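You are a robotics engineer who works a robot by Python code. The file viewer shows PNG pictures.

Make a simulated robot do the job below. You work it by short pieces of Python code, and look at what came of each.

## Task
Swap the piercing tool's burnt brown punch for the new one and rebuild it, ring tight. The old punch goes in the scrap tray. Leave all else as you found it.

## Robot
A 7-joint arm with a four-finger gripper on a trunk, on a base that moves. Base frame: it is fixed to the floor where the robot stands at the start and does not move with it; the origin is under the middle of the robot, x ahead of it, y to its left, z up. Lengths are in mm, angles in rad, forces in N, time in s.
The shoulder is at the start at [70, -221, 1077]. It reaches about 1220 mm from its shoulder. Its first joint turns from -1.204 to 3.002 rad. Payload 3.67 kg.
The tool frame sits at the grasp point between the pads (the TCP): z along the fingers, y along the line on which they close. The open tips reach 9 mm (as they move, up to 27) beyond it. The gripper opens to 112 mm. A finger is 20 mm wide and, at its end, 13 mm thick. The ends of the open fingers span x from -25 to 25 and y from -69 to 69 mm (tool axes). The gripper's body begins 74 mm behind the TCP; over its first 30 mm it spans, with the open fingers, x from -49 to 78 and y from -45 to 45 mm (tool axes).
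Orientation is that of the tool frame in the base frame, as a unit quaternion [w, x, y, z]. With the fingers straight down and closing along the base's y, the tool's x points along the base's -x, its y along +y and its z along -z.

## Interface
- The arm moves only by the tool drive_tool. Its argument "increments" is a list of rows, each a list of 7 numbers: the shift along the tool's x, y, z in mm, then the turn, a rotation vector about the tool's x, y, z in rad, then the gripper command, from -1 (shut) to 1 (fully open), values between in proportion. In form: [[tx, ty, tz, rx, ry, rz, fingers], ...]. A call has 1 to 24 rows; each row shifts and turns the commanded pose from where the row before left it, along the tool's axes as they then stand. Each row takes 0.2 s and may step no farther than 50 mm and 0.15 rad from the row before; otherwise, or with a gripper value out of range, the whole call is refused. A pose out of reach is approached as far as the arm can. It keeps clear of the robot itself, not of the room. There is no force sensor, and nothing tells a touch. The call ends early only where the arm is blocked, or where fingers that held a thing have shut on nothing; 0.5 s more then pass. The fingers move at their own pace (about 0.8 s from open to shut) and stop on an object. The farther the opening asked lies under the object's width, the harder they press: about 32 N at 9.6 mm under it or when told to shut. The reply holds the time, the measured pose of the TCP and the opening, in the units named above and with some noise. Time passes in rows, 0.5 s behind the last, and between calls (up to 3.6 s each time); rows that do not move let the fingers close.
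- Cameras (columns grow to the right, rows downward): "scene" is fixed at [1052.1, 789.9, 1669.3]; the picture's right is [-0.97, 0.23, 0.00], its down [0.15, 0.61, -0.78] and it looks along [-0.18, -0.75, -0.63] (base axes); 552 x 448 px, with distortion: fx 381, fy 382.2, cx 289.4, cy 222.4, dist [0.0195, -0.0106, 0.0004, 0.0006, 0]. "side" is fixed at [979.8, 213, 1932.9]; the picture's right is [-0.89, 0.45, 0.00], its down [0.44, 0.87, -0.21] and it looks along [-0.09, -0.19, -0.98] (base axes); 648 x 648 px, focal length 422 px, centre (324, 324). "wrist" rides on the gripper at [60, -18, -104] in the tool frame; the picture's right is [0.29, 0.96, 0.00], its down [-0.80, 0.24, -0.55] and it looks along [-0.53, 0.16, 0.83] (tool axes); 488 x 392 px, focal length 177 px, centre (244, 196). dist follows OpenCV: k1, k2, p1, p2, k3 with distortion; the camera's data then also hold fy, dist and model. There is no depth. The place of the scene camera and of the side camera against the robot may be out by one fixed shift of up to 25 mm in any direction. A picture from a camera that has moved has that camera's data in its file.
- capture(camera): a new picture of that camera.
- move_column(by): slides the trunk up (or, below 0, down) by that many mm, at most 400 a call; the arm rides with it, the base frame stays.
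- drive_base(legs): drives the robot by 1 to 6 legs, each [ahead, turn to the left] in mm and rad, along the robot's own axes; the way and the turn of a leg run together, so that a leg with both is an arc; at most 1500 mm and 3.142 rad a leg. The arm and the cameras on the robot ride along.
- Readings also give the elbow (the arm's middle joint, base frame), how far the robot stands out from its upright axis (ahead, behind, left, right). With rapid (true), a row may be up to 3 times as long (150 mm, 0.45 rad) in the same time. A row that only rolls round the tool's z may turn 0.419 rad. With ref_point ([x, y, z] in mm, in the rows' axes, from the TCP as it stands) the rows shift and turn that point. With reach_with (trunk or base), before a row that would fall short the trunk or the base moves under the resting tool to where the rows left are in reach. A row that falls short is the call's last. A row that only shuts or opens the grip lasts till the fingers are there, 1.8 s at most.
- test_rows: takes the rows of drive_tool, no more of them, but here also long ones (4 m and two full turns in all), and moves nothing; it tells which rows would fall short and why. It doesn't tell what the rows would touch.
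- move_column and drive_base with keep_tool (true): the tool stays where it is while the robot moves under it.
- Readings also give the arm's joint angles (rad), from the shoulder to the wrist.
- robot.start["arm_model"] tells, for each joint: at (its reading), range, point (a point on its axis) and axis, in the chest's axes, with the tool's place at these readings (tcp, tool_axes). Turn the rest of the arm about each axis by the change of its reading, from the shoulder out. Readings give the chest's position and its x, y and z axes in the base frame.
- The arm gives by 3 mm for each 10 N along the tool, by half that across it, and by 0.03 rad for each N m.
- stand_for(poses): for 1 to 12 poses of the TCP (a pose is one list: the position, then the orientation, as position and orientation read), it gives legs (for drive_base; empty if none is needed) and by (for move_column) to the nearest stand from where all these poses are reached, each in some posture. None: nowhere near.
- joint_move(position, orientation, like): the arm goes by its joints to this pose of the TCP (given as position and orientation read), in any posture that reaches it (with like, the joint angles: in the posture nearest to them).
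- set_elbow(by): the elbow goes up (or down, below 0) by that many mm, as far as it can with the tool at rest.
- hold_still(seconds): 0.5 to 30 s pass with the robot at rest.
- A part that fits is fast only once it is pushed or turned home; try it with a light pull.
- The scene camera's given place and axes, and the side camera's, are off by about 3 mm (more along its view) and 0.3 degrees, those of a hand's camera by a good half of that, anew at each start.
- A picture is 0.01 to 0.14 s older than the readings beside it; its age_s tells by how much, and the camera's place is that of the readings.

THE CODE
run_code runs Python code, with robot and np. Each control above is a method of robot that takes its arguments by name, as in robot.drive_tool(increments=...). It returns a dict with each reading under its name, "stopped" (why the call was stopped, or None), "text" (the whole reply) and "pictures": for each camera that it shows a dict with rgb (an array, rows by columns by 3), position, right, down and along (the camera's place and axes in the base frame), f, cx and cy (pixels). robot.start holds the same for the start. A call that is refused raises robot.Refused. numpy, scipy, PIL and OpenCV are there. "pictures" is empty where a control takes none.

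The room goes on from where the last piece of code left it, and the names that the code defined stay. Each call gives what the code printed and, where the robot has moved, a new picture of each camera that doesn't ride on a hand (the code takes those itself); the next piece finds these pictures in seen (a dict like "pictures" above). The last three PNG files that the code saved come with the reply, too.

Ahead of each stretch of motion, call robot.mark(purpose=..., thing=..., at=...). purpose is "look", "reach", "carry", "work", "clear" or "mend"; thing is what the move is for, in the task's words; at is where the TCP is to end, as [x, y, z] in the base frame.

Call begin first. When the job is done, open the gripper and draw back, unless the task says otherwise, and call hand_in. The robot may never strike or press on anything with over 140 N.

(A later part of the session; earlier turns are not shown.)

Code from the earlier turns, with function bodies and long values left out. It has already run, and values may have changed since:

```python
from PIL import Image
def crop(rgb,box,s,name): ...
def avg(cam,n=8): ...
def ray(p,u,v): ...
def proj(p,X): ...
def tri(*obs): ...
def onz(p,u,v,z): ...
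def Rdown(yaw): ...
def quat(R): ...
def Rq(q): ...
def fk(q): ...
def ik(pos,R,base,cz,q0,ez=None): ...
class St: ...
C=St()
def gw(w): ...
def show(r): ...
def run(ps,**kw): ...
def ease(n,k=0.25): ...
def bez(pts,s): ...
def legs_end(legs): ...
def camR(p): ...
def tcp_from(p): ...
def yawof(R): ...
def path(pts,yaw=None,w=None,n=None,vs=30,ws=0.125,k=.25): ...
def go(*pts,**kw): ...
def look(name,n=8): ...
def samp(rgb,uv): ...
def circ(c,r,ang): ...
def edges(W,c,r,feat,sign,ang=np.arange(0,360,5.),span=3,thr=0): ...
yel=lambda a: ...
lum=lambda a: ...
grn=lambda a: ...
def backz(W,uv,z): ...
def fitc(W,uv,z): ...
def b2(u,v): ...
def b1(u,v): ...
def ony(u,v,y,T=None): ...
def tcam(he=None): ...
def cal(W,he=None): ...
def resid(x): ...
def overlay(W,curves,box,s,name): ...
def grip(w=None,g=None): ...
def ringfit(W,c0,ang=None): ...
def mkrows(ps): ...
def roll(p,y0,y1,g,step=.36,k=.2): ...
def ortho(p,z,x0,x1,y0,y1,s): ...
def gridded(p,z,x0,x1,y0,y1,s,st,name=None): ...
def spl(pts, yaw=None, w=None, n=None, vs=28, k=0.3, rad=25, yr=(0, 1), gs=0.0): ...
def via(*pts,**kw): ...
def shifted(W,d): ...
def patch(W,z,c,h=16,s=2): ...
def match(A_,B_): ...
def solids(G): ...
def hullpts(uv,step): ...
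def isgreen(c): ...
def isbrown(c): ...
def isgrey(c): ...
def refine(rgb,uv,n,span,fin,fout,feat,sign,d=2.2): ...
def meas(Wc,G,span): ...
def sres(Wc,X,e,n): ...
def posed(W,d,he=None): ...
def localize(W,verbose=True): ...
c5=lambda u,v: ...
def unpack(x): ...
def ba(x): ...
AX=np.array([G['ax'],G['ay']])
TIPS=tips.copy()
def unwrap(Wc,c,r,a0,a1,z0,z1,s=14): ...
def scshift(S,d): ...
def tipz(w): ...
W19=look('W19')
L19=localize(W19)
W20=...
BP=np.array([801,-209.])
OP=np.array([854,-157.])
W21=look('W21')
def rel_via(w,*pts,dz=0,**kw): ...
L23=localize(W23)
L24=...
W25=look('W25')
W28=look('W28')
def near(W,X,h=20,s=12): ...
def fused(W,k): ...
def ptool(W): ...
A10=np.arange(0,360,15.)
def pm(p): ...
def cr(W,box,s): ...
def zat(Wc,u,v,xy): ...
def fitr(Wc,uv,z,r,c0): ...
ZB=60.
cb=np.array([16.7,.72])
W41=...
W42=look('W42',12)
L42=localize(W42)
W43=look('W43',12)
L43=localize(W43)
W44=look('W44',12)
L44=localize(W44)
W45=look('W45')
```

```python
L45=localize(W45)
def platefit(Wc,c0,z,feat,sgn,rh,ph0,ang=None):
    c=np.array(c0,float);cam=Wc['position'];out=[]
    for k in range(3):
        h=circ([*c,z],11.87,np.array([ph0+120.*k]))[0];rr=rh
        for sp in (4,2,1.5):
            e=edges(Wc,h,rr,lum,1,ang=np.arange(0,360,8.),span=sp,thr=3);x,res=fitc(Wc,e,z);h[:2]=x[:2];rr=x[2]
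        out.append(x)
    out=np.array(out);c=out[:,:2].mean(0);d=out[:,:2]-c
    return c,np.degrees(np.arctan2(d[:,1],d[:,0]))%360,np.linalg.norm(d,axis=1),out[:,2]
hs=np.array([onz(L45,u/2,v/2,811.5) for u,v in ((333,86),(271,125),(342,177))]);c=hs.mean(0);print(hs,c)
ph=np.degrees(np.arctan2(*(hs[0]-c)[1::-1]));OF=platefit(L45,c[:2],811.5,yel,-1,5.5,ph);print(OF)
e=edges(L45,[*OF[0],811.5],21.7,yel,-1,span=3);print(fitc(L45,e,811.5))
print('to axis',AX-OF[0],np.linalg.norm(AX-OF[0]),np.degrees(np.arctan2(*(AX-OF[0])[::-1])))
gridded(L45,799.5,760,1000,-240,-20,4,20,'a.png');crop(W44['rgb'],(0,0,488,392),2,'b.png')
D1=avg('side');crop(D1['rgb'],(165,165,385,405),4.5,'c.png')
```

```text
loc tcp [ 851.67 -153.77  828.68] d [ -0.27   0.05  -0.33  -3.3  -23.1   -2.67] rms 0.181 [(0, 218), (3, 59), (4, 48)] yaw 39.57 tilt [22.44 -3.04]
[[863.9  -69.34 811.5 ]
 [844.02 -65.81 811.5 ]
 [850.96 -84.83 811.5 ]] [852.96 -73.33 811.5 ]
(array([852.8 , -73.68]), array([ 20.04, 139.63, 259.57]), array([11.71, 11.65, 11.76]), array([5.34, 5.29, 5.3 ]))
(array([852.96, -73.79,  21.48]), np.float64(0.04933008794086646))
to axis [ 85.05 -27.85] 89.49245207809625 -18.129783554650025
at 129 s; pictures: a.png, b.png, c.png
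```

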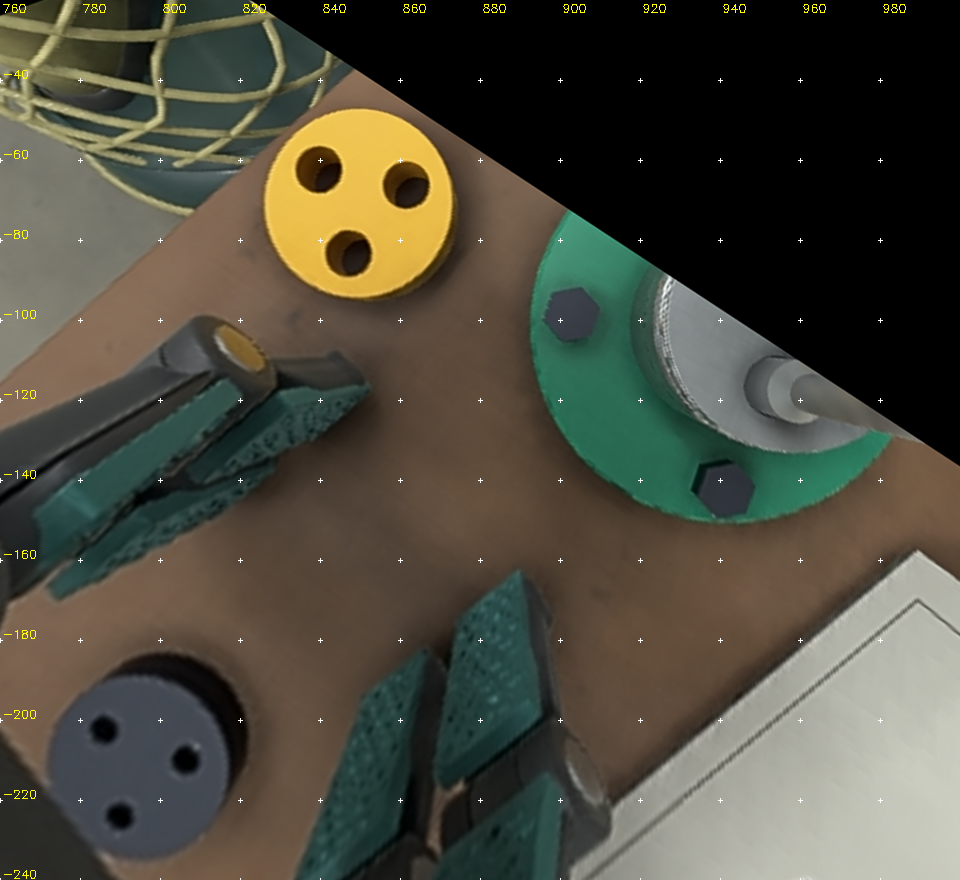

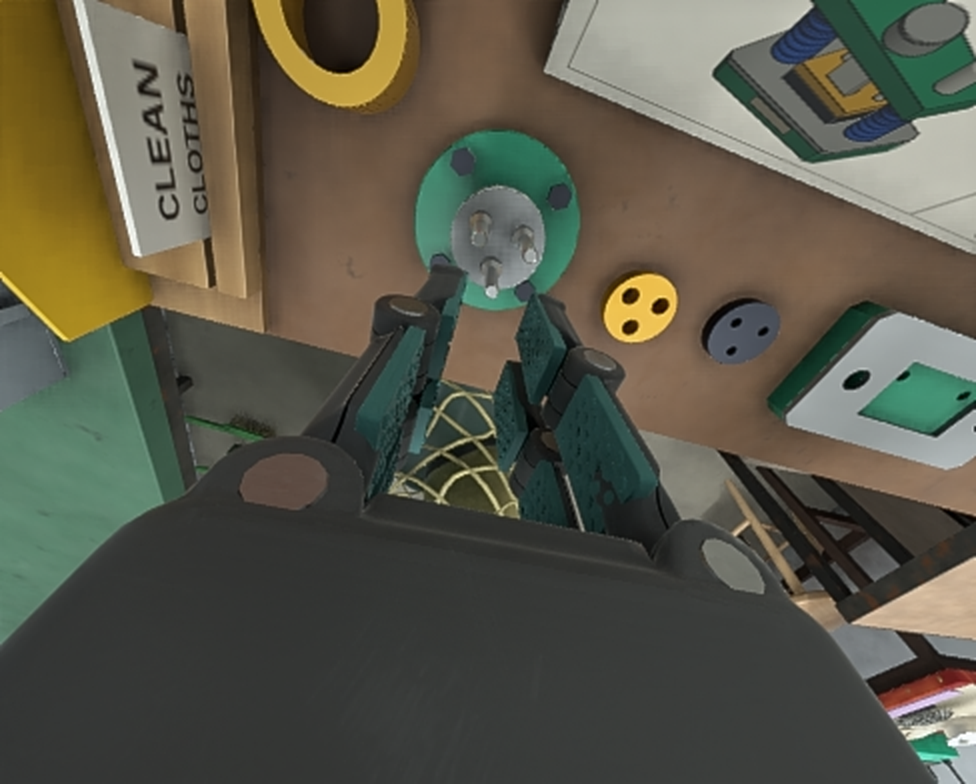

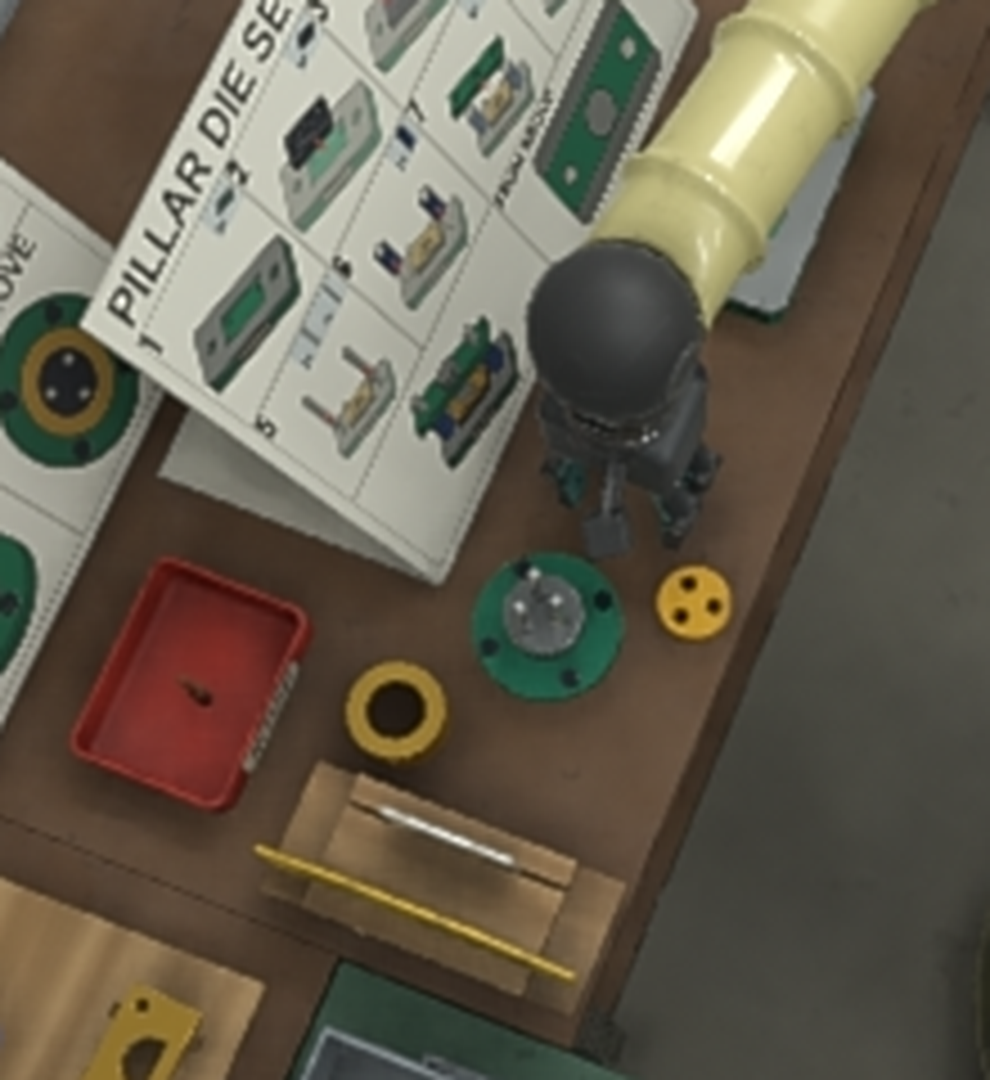

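```python
F45=fused(W45,-1)
OF=platefit(F45,[855.5,-74],811.5,yel,-1,5.5,20);print(OF)
OP2=OF[0]
robot.mark(purpose='mend',thing='orange plate of the piercing tool',at=[*map(float,OP2),830])
c=OP2-[-.8,1.6]
r=via([*C.p[:2],868],[*c,868],[*c,850],yaw=0,yr=(.15,.85),vs=14,rad=25)
W46=look('W46');crop(W46['rgb'],(0,0,488,392),2,'a.png')
F46=fused(W46,-1);OF=platefit(F46,OP2,811.5,yel,-1,5.5,20);print(OF,F46['tcp'])
```

```text
(array([853.23, -74.75]), array([ 19.78, 139.76, 259.8 ]), array([11.82, 11.83, 11.83]), array([5.38, 5.37, 5.35]))
t 131.4 stop None pos [851.7 -76.  849.1] d [-2.33  0.35 -0.9 ] rot err mrad [ 2.  0. -8.] w 56.0 
  q [2.037, 1.693, 1.115, 2.477, 1.546, 1.62, 0.794] elbow [486.1, -388.2, 1049.9] chest [446.7, 353.8, 1077.4]
W46 cam-tcp [851.26 -74.45 847.94] minus cmd [-2.78  1.9  -2.06] yaw -0.41 rot err mrad [ 2.11  1.19 -7.16]
(array([852.81, -74.63]), array([ 20.02, 139.6 , 259.74]), array([11.78, 11.76, 11.85]), array([5.29, 5.18, 5.22])) [852.65 -75.29 848.91]
at 131 s; pictures: scene, side, a.png
```

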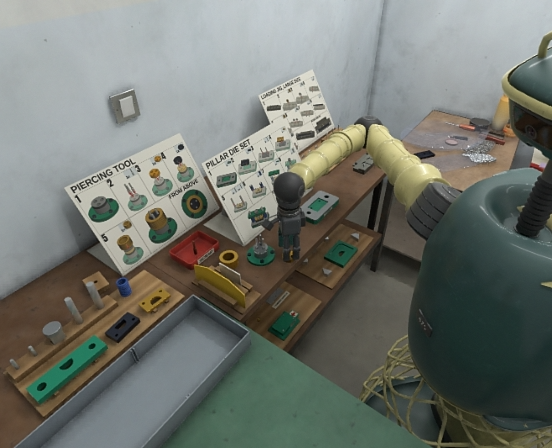

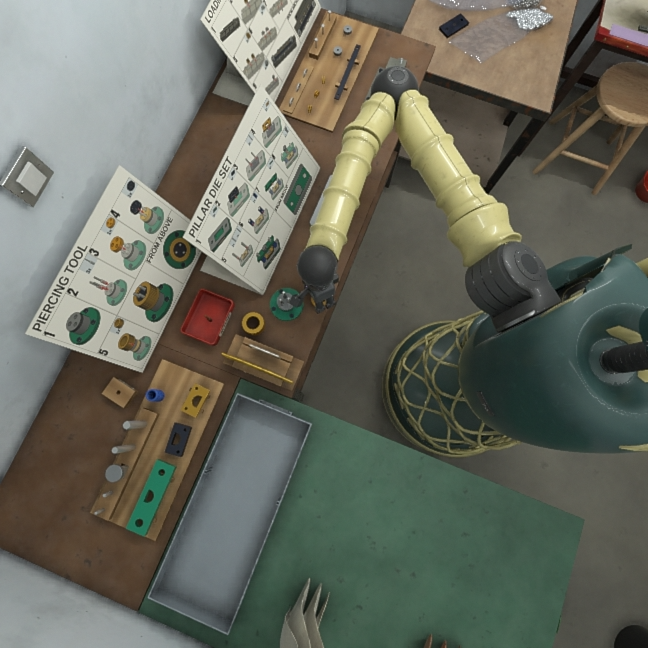

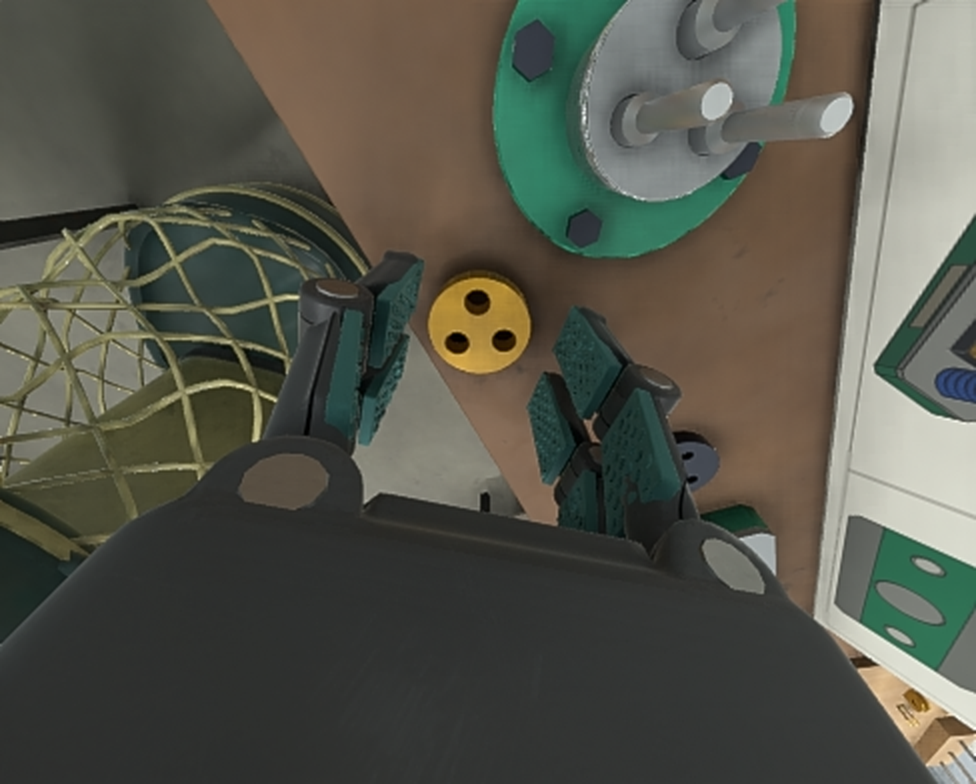

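```python
print('tip heights',zat(F46,715/2,101/2,TIPS[0,:2]),zat(F46,837/2,116/2,TIPS[2,:2]))
robot.mark(purpose='reach',thing='orange plate of the piercing tool',at=[*map(float,OF[0]),830])
ps,_=path([[C.p[0]+.2,C.p[1]+.9,830.6]],n=4);ps.append((ps[-1][0],ps[-1][1],ps[-1][2]));ps.append((ps[-1][0],ps[-1][1],gw(35)))
r=run(ps)
W47=look('W47');crop(W47['rgb'],(180,95,310,225),8,'a.png')
if 40<r['width']<44:
    robot.mark(purpose='carry',thing='orange plate of the piercing tool',at=[*map(float,AX),870])
    c=AX-[-1,1.8]
    r=via([*C.p[:2],928],[*c,928],[*c,915],yaw=-8.3,vs=14,rad=25,k=.35)
    W48=look('W48');L48=localize(W48);crop(W48['rgb'],(180,95,310,225),8,'b.png')
    def held(L,rh,zt,ph):
        T=ptool(L)
        for it in range(2):
            c,an,rad,rr=platefit(T,[0,.3],zt,yel,-1,rh,ph);cam=T['position'];zt=cam[2]+(zt-cam[2])*11.85/rad.mean()
        e=edges(T,[*c,zt],21.7,lambda a:a[...,2]-a[...,0],0,ang=np.arange(130,250,3.),span=2)
        H=np.array([L['tcp']+L['R']@circ([*c,zt],r_,np.array([a]))[0] for a,r_ in zip(an,rad)]);cw=H.mean(0);d=H-cw
        aw=np.degrees(np.arctan2(d[:,1],d[:,0]))%120
        print('in hand',c,round(zt,2),an,rad,rr,'rim',fitc(T,e,zt)[0],'\n world centre-AX',cw[:2]-AX,'top z',round(cw[2],2),'phase',aw,aw.mean().round(2));return cw,aw.mean()
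    held(L24,5.4,19.5,28.3);cw,aw=held(L48,5.4,19,-20)
```

```text
tip heights [929.77 -92.78 880.17] [ 933.77 -112.82  879.78]
t 133.2 stop None pos [852.8 -72.7 829.5] d [-1.43  2.75 -1.1 ] rot err mrad [ 2.  2. -6.] w 42.4 
  q [2.014, 1.688, 1.08, 2.475, 1.504, 1.581, 0.796] elbow [489.1, -388.1, 1048.3] chest [446.8, 353.8, 1077.4]
W47 cam-tcp [852.9  -72.28 830.13] minus cmd [-1.34  3.17 -0.47] yaw -0.37 rot err mrad [ 2.21  2.83 -6.52]
t 136.5 stop None pos [ 938.4 -101.1  913. ] d [-0.45  2.23 -2.  ] rot err mrad [-1.71  4.13 -7.3 ] w 42.4 
  q [2.114, 1.546, 1.157, 2.274, 1.665, 1.663, 0.871] elbow [554.4, -388.1, 1087.1] chest [446.8, 353.7, 1077.4]
W48 cam-tcp [ 936.65 -100.21  913.28] minus cmd [-2.2   3.12 -1.72] yaw -8.66 rot err mrad [-0.39  1.25 -6.31]
loc tcp [ 937.89 -100.2   913.83] d [ 1.24  0.01  0.55 -0.32 -0.19  0.18] rms 0.146 [(0, 85), (1, 38), (4, 23)] yaw -8.65 tilt [-1.06 -0.71]
in hand [0.41 0.51] 18.02 [ 29.02 149.35 268.82] [11.91 11.82 11.81] [5.45 5.34 5.34] rim [ 0.27  0.5  21.56] 
 world centre-AX [0.84 0.61] top z 898.79 phase [10.79 10.45 10.98] 10.74
in hand [-0.28  0.5 ] 18.04 [340.18 100.03 219.88] [11.87 11.81 11.87] [5.48 5.4  5.36] rim [ 0.17  0.67 22.09] 
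 world centre-AX [-0.33  0.87] top z 895.79 phase [11.17 11.32 11.47] 11.32
at 136 s; pictures: scene, side, a.png, b.png
```

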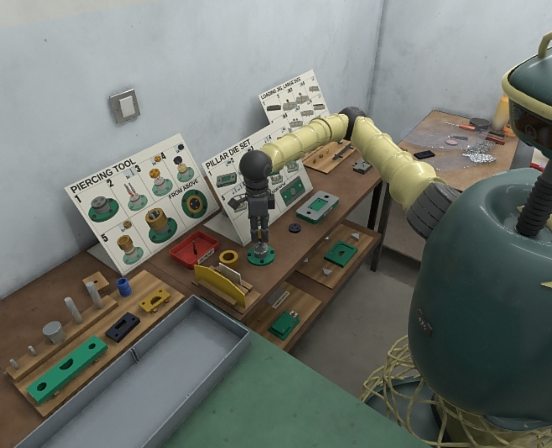

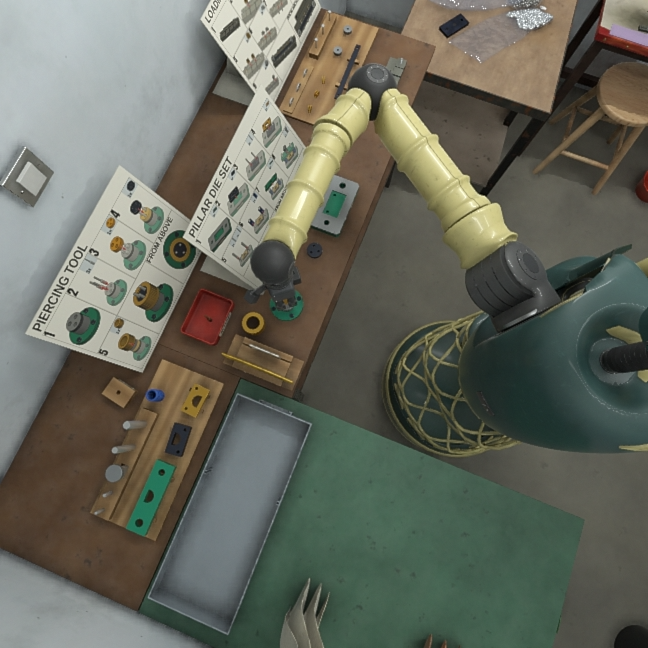

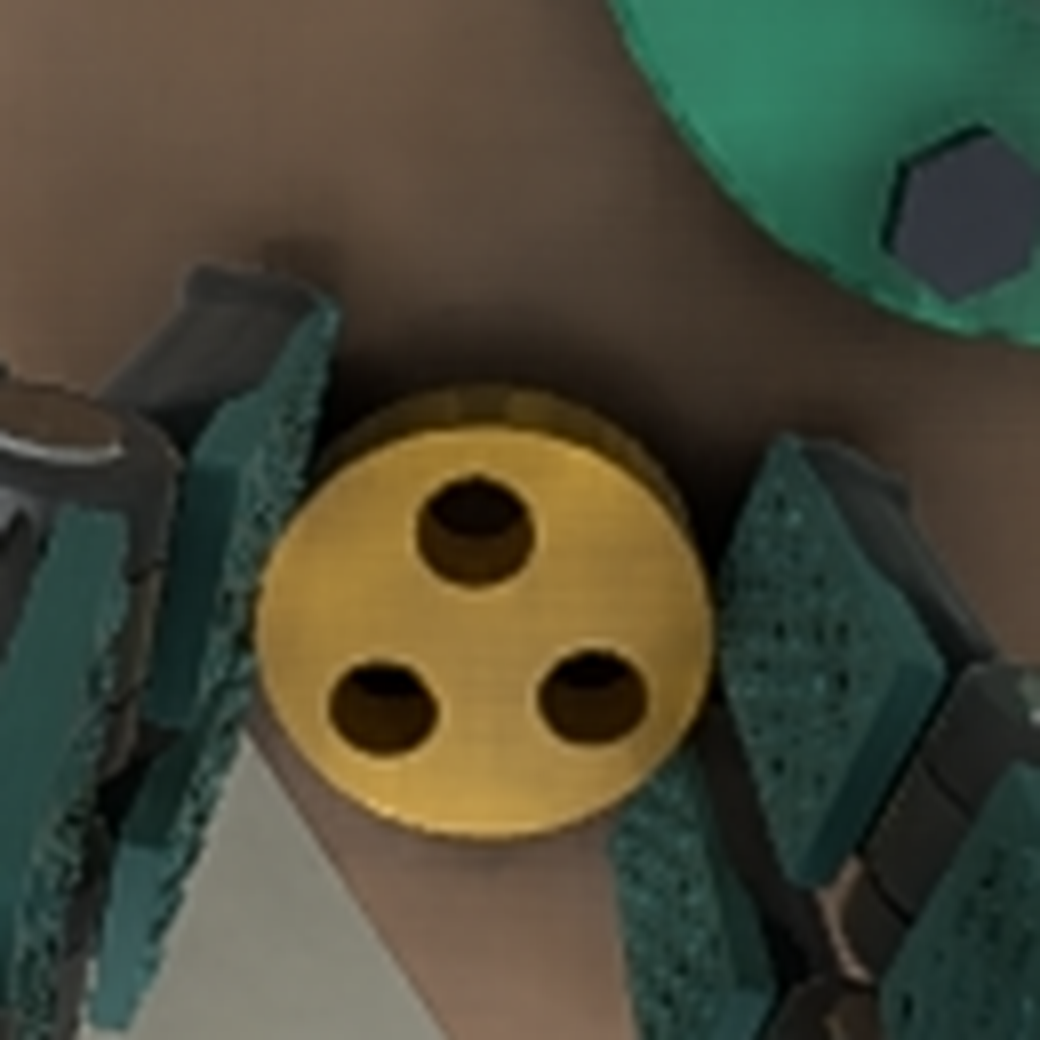

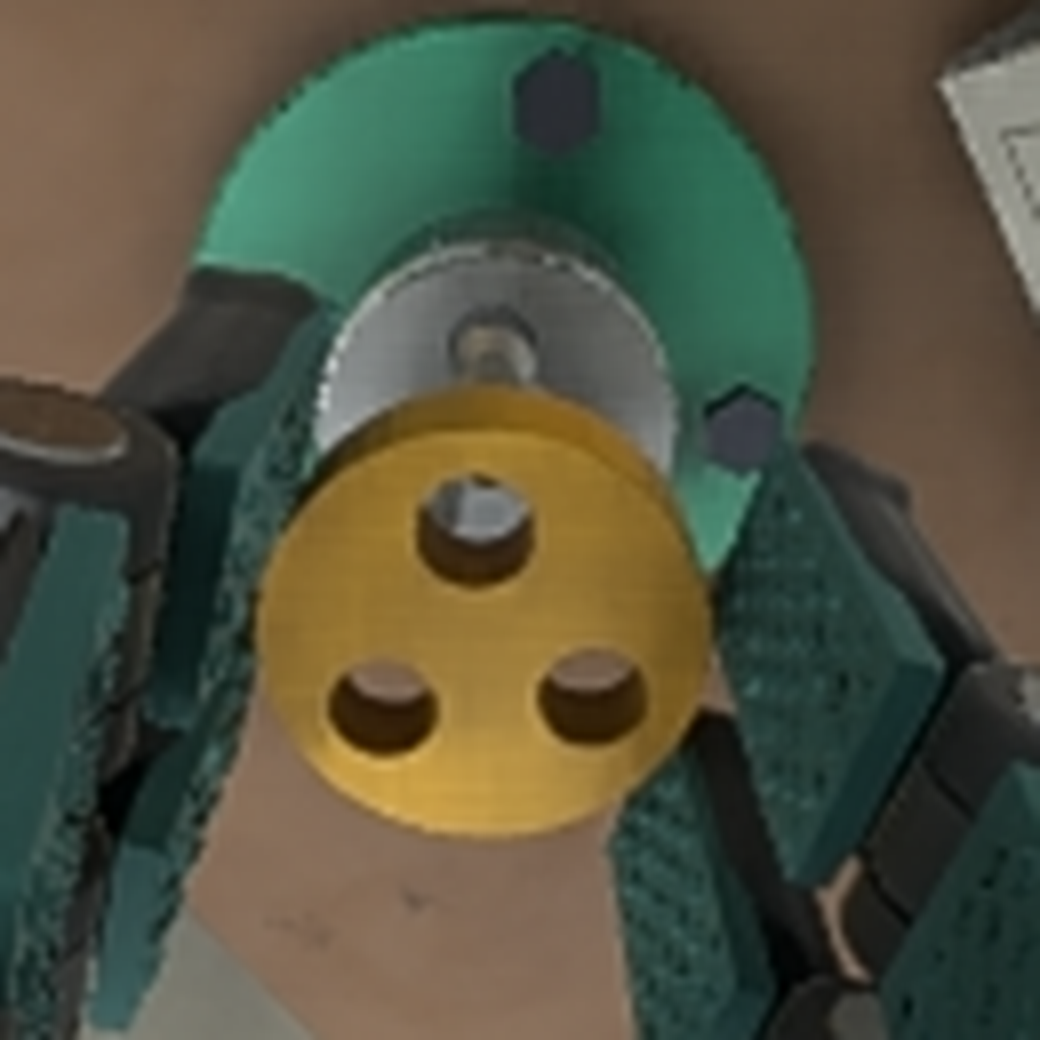

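```python
held(L23,5.4,19.5,28.3)
r=via(C.p+[.5,-.9,-3],C.p+[.5,-.9,-34],n=7,rad=2)
W49=look('W49');L49=localize(W49);crop(W49['rgb'],(180,95,310,225),8,'b.png')
hc=np.array([-.6,.6,18.7])
print(L49['tcp']+L49['R']@hc-[*AX,0])
```

```text
in hand [-0.    0.64] 19.03 [ 29.7  149.45 269.12] [11.87 11.76 11.86] [5.5  5.37 5.39] rim [-0.75  0.75 21.26] 
 world centre-AX [ 0.3  -0.51] top z 851.39 phase [10.2  10.45 10.78] 10.47
t 138.3 stop None pos [ 937.5 -104.4  879.8] d [-1.85 -0.17 -1.2 ] rot err mrad [-1.71  4.13 -9.3 ] w 42.4 
  q [2.08, 1.553, 1.115, 2.278, 1.613, 1.609, 0.864] elbow [549.6, -388.4, 1080.2] chest [446.7, 353.7, 1077.4]
W49 cam-tcp [ 938.32 -101.19  880.2 ] minus cmd [-1.03  3.04 -0.8 ] yaw -8.65 rot err mrad [-0.04  1.54 -6.03]
loc tcp [ 938.07 -102.02  880.62] d [-0.25 -0.83  0.43 -0.47  0.05  0.09] rms 0.124 [(0, 93), (1, 43)] yaw -8.64 tilt [-1.59 -0.5 ]
[ -0.49  -1.   861.92]
at 138 s; pictures: scene, side, b.png
```

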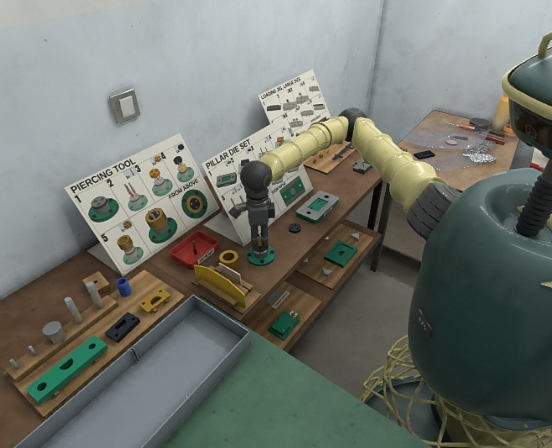

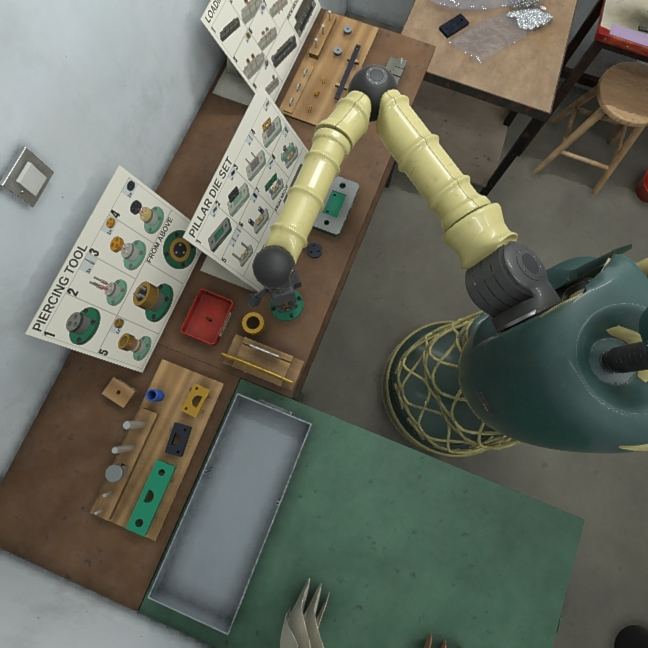

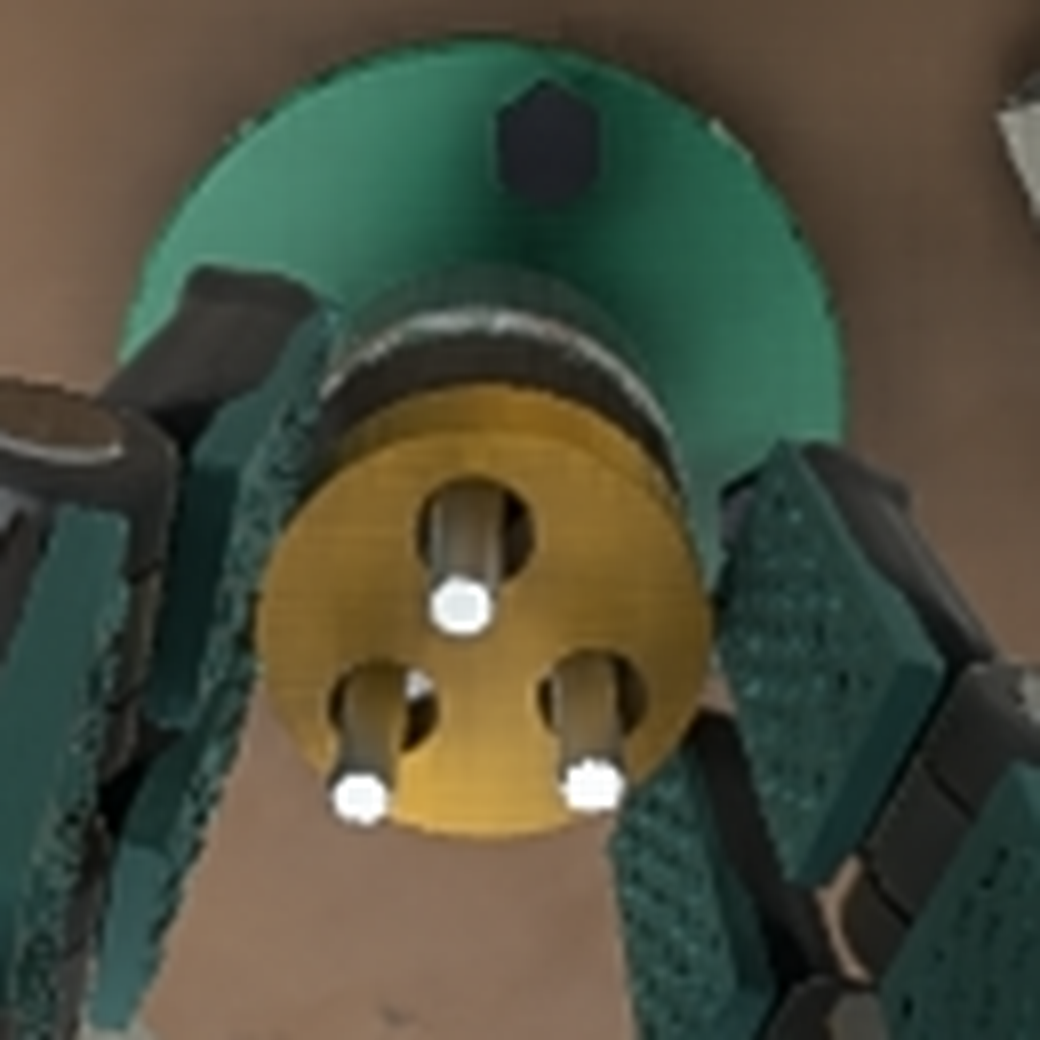

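```python
tt=np.array([onz(L49,180+u/8,95+v/8,878.5) for u,v in ((361,797),(462,604),(592,785))]);print(tt,tt.mean(0)[:2]-AX);d=tt-tt.mean(0);print(np.degrees(np.arctan2(d[:,1],d[:,0]))%120)
robot.mark(purpose='work',thing='orange plate of the piercing tool',at=[*map(float,AX),869.5])
r=go(C.p+[.35,.8,-2],n=1)
W50=look('W50');L50=localize(W50);err=L50['tcp']+L50['R']@hc-[*AX,0];print(err)
p=C.p-[*(err[:2]*.7),0]
r=run([(p+[0,0,dz],C.R,C.g) for dz in (-1,-3,-6,-9,-11.5)])
W51=look('W51');L51=localize(W51);print(L51['tcp']+L51['R']@hc-[*AX,0],C.p);crop(W51['rgb'],(180,95,310,225),8,'b.png')
```

```text
[[ 929.87  -92.78  878.5 ]
 [ 949.75  -99.33  878.5 ]
 [ 934.   -112.8   878.5 ]] [ 0.02 -0.11]
[12.1  11.   10.89]
t 138.9 stop None pos [ 938.3 -103.   878.4] d [-1.4   0.43 -0.6 ] rot err mrad [-1.71  4.13 -9.3 ] w 42.4 
  q [2.077, 1.553, 1.112, 2.279, 1.609, 1.606, 0.866] elbow [549.6, -388.4, 1080.2] chest [446.8, 353.7, 1077.4]
W50 cam-tcp [ 937.77 -100.46  878.74] minus cmd [-1.93  2.97 -0.26] yaw -8.62 rot err mrad [ 0.47  3.99 -5.54]
loc tcp [ 938.38 -101.14  878.36] d [ 0.6  -0.67 -0.38 -0.35 -0.11 -0.07] rms 0.17 [(0, 92), (1, 44)] yaw -8.62 tilt [-3.88  0.12]
[ -0.23  -0.11 859.67]
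t 140.2 stop None pos [ 937.6 -102.4  869.5] d [-2.26  0.95  2.  ] rot err mrad [ 4.28  3.7  -5.31] w 42.4 
  q [2.068, 1.555, 1.101, 2.278, 1.599, 1.588, 0.862] elbow [553.0, -387.7, 1081.9] chest [446.5, 354.1, 1077.5]
W51 cam-tcp [ 937.85 -100.11  868.58] minus cmd [-2.01  3.24  1.08] yaw -8.55 rot err mrad [ 3.66  3.35 -4.36]
loc tcp [ 938.16 -100.9   869.46] d [ 0.31 -0.79  0.88 -0.31 -0.2   0.17] rms 0.18 [(0, 93), (1, 47)] yaw -8.54 tilt [-3.14  3.36]
[ -0.43   0.19 850.76] [ 939.86 -103.35  867.5 ]
at 140 s; pictures: scene, side, b.png
```

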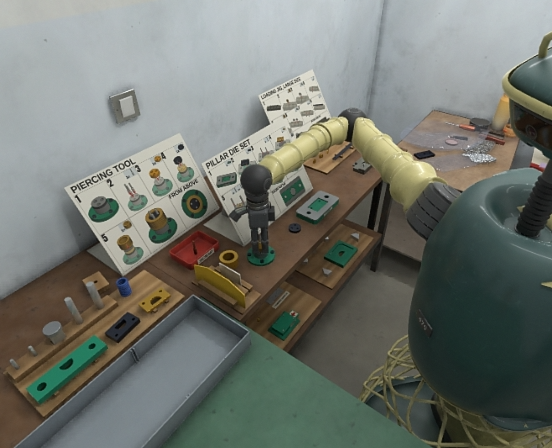

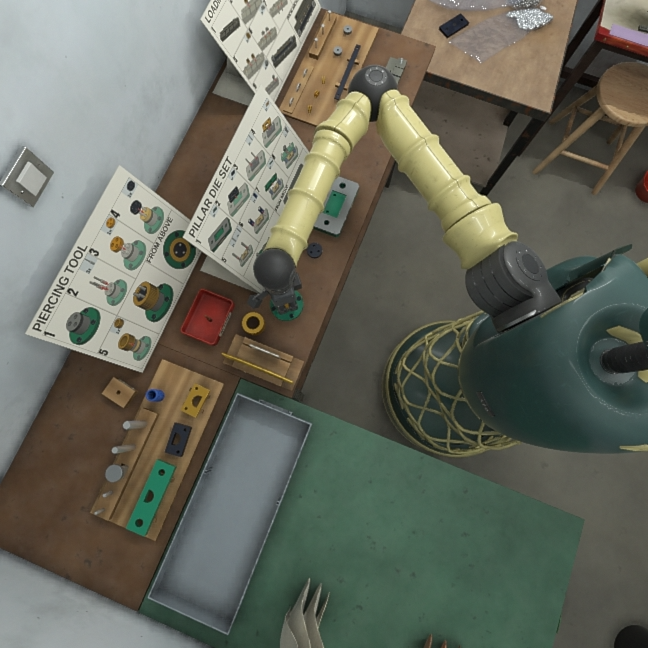

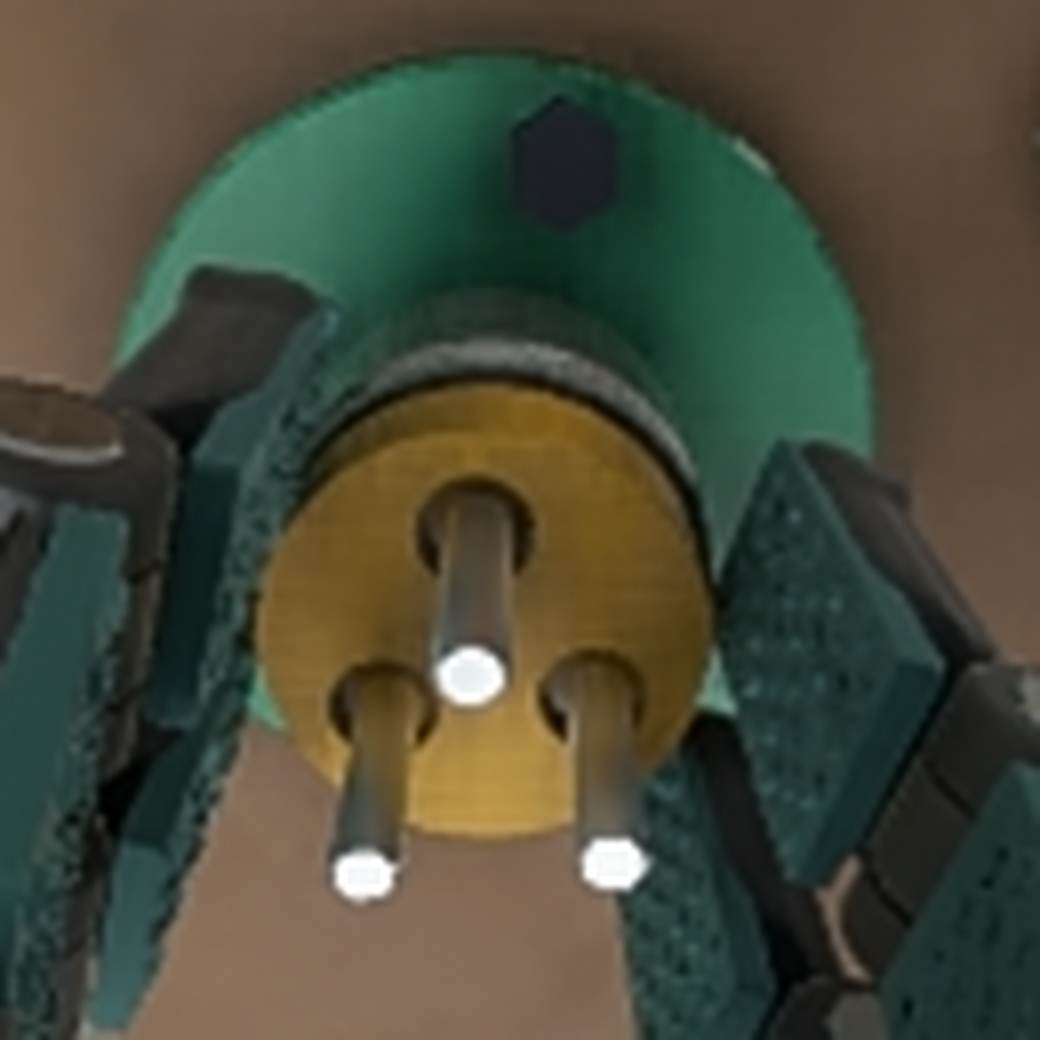

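```python
robot.mark(purpose='reach',thing='black plate of the piercing tool',at=[799,-207.5,829])
r=rel_via(56,[*C.p[:2],927],[*BP,927],[*BP,850],dz=1.3,vs=19,rad=22,yaw=40,yr=(.2,.8))
W52=look('W52');crop(W52['rgb'],(0,0,488,392),2,'a.png')
F52=fused(W52,-1);BF=platefit(F52,[799.5,-207.8],809.5,yel,-1,3.5,11);print(BF,F52['tcp'])
```

```text
t 144.4 stop None pos [ 798.8 -207.4  849.7] d [-2.2  1.6 -0.3] rot err mrad [ 5.64  2.05 -4.01] w 55.4 
  q [1.998, 1.991, 1.244, 2.375, 1.504, 1.742, -0.298] elbow [347.4, -354.6, 990.6] chest [446.7, 353.8, 1077.5]
W52 cam-tcp [ 798.6  -205.32  847.49] minus cmd [-2.4   3.68 -2.51] yaw 39.77 rot err mrad [ 8.26  3.38 -3.98]
(array([ 800.19, -208.54]), array([ 11.54, 131.66, 251.2 ]), array([11.93, 11.84, 11.86]), array([3.32, 3.25, 3.2 ])) [ 799.75 -207.18  848.95]
at 144 s; pictures: scene, side, a.png
```

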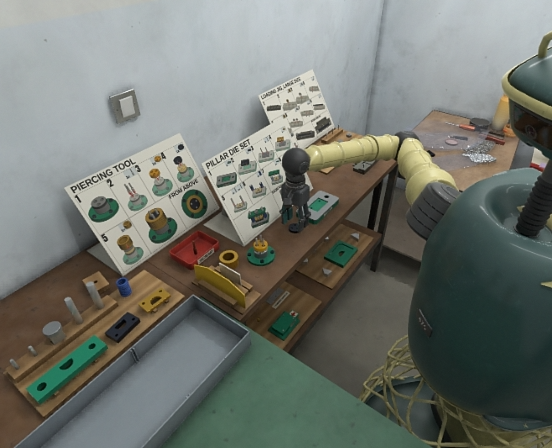

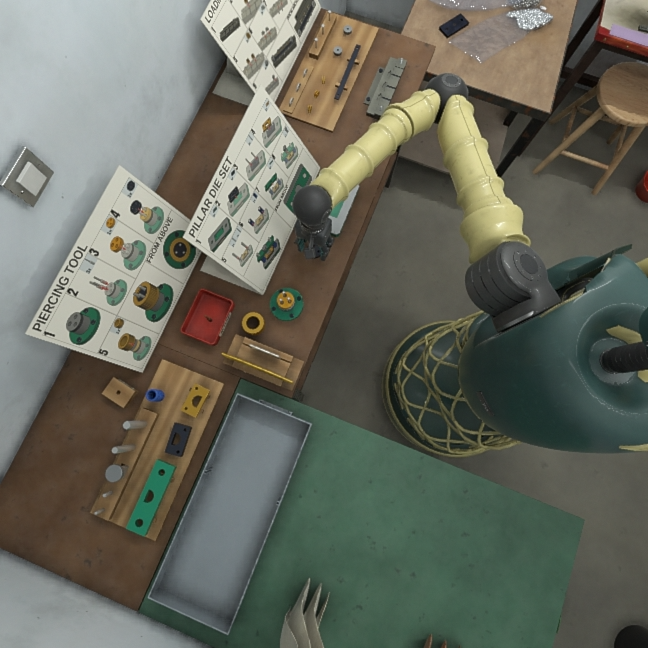

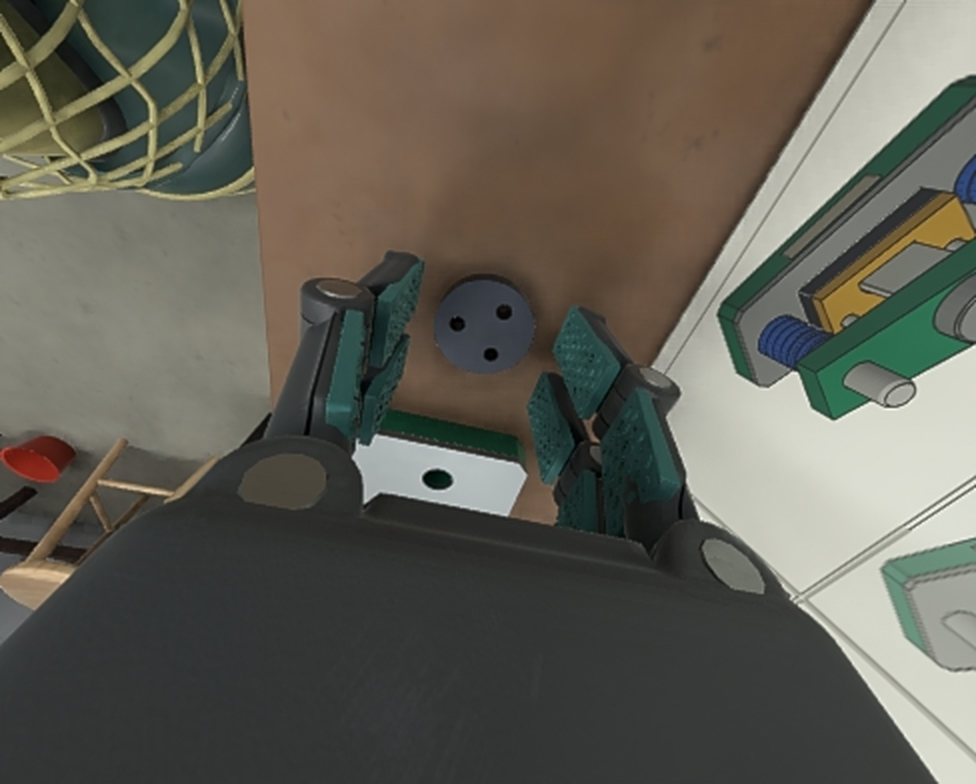

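```python
ps,_=path([[C.p[0]+.1,C.p[1]-.8,829]],n=4);ps.append(ps[-1]);ps.append((ps[-1][0],ps[-1][1],gw(35)))
r=run(ps)
W53=look('W53');Image.fromarray(np.hstack([cr(W,(200,130,285,215),7) for W in (W21,W53)])).save('a.png')
if 40<r['width']<44:
    robot.mark(purpose='carry',thing='black plate of the piercing tool',at=[*map(float,AX),880])
    c=np.array([939.0,-103.6])
    r=via([*C.p[:2],928],[*c,928],[*c,913.5],vs=16,rad=25,k=.35)
    W54=look('W54',12);L54=localize(W54);Image.fromarray(np.hstack([cr(W,(195,92,290,205),6) for W in (W20,W54)])).save('b.png')
    for W in (W21,W53): print(platefit(ptool(W),[0,.5],19.5,yel,-1,3.4,28.3))
    for W in (W19,W20,W21,W53,W54):
        T=ptool(W);e=edges(T,[0,.5,19.5],21.7,lambda a:a[...,2]-a[...,0],0,ang=np.arange(130,250,3.),span=2);print(fitc(T,e,19.5),fitr(T,e,19.5,21.7,[0,0]))
```

```text
t 146.1 stop None pos [ 799.7 -208.   827.2] d [-1.4  1.8 -1.8] rot err mrad [ 6.32  0.17 -4.01] w 42.5 
  q [1.984, 1.998, 1.206, 2.37, 1.47, 1.702, -0.309] elbow [344.0, -353.5, 990.6] chest [446.7, 353.8, 1077.4]
W53 cam-tcp [ 798.63 -206.73  827.85] minus cmd [-2.47  3.07 -1.15] yaw 39.78 rot err mrad [ 4.42  2.16 -3.88]
t 150.1 stop None pos [ 936.7 -102.5  912.7] d [-2.3  1.1 -0.8] rot err mrad [ 6.32  0.17 -4.01] w 42.5 
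  q [2.028, 1.552, 1.243, 2.272, 1.665, 1.663, 0.019] elbow [552.1, -389.1, 1087.3] chest [446.8, 353.8, 1077.5]
W54 cam-tcp [ 936.5  -101.18  913.07] minus cmd [-2.5   2.42 -0.43] yaw 39.72 rot err mrad [ 6.47  3.02 -4.85]
loc tcp [ 937.29 -101.68  913.05] d [ 0.79 -0.5  -0.02 -0.21 -0.14  0.14] rms 0.181 [(0, 86), (1, 35), (2, 37)] yaw 39.73 tilt [-2.86  6.27]
(array([0.26, 0.58]), array([ 28.32, 148.33, 268.48]), array([11.9 , 11.94, 11.92]), array([3.37, 3.25, 3.34]))
(array([0.22, 0.6 ]), array([ 28.24, 148.21, 268.43]), array([11.97, 12.02, 12.  ]), array([3.43, 3.29, 3.36]))
(array([ 0.13,  0.66, 21.45]), np.float64(0.05839532054339358)) (array([0.41, 0.71]), np.float64(0.072))
(array([ 0.12,  0.68, 21.4 ]), np.float64(0.06376549108125218)) (array([0.45, 0.72]), np.float64(0.067))
(array([ 0.3 ,  0.68, 21.88]), np.float64(0.05520933163467845)) (array([0.09, 0.67]), np.float64(0.045))
(array([ 0.72,  0.73, 22.41]), np.float64(0.07952399935362564)) (array([-0.07,  0.64]), np.float64(0.076))
(array([ 0.16,  0.64, 21.63]), np.float64(0.058813201611307875)) (array([0.25, 0.65]), np.float64(0.065))
at 150 s; pictures: scene, side, a.png, b.png
```

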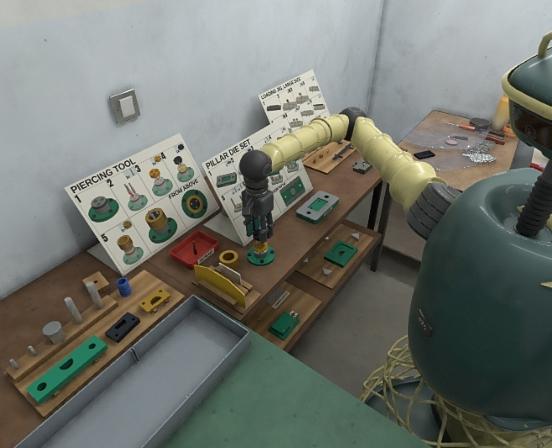

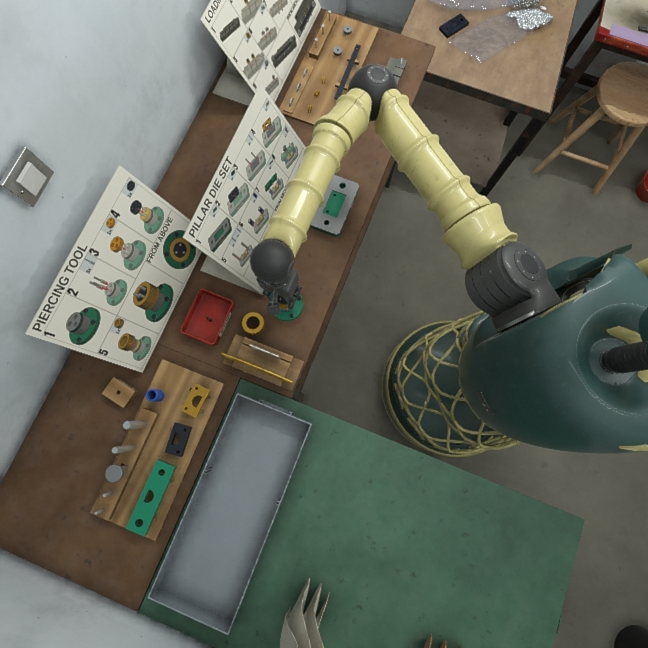

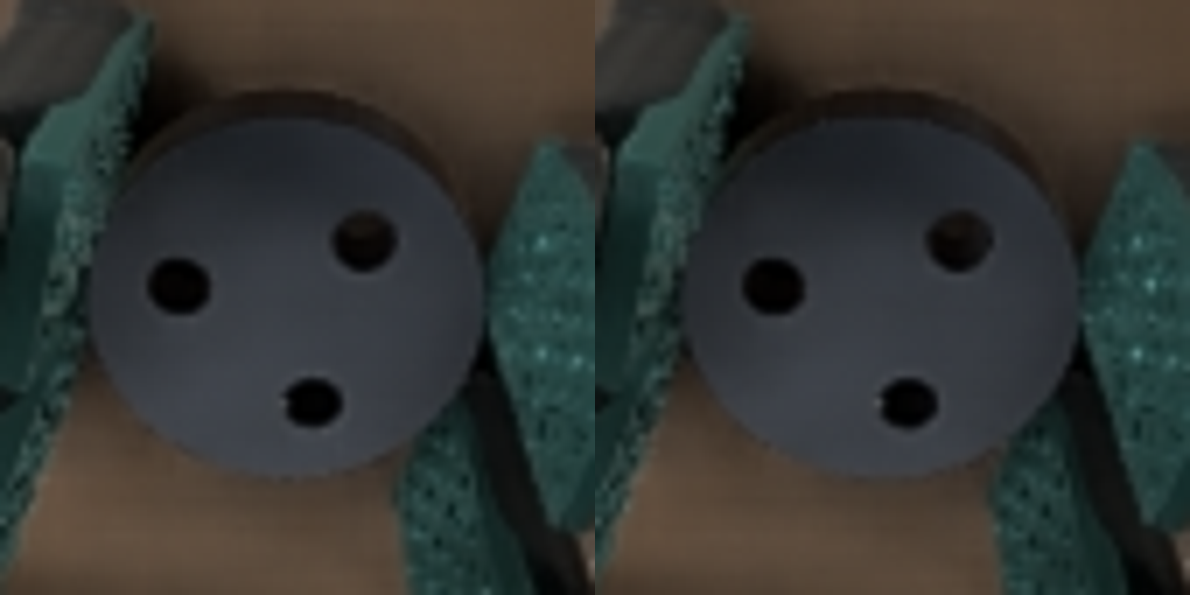

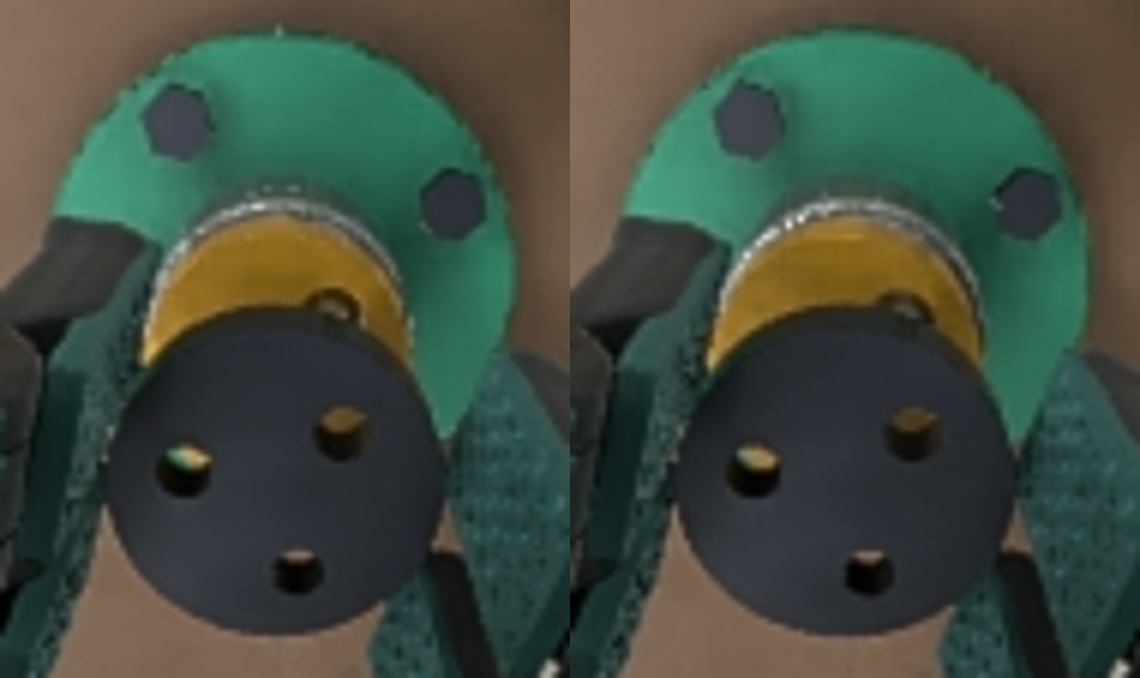

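```python
hb=(L19['R'].T@(np.array([*AX,851])-L19['tcp'])+np.array([.2,.6,29.5]))/2;print(hb)
robot.mark(purpose='work',thing='black plate of the piercing tool',at=[*map(float,AX),880])
r=go(C.p+[.2,.1,-3.3],n=1)
W55=look('W55',12);L55=localize(W55);err=L55['tcp']+L55['R']@hb-[*AX,0];print(err)
p=C.p-[*(err[:2]*.7),0]
r=run([(p+[0,0,dz],C.R,C.g) for dz in (-.6,-2,-4,-6.5)])
W56=look('W56',12);L56=localize(W56);err=L56['tcp']+L56['R']@hb-[*AX,0];print(err,C.p)
Image.fromarray(np.hstack([cr(W,(195,92,290,205),6) for W in (W55,W56)])).save('b.png')
```

```text
[ 0.17  0.39 29.6 ]
t 150.6 stop None pos [ 938.7 -101.3  910.8] d [-0.5  2.2  0.6] rot err mrad [ 4.96  3.93 -4.01] w 42.5 
  q [2.025, 1.552, 1.239, 2.272, 1.662, 1.658, 0.019] elbow [552.7, -385.8, 1084.8] chest [447.0, 353.6, 1077.5]
W55 cam-tcp [ 938.51 -101.73  910.49] minus cmd [-0.69  1.77  0.29] yaw 39.77 rot err mrad [ 6.28  3.29 -4.08]
loc tcp [ 937.72 -101.47  910.  ] d [-0.79  0.26 -0.49 -0.16  0.04  0.45] rms 0.164 [(0, 86), (1, 36), (2, 35)] yaw 39.79 tilt [-3.32  6.12]
[  0.15   0.05 880.4 ]
t 151.7 stop None pos [ 937.6 -103.1  902.2] d [-1.49  0.44 -1.5 ] rot err mrad [ 4.96  3.93 -4.01] w 42.5 
  q [2.019, 1.553, 1.23, 2.276, 1.651, 1.646, 0.019] elbow [552.7, -385.8, 1084.8] chest [447.0, 353.7, 1077.5]
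W56 cam-tcp [ 936.72 -100.34  903.36] minus cmd [-2.38  3.2  -0.34] yaw 39.84 rot err mrad [ 6.57  2.86 -2.81]
loc tcp [ 937.17 -101.07  903.12] d [ 0.45 -0.73 -0.24 -0.13 -0.08 -0.12] rms 0.131 [(0, 86), (1, 38), (2, 35)] yaw 39.83 tilt [-2.77  6.45]
[ -0.38   0.46 873.53] [ 939.09 -103.54  903.7 ]
at 152 s; pictures: scene, side, b.png
```

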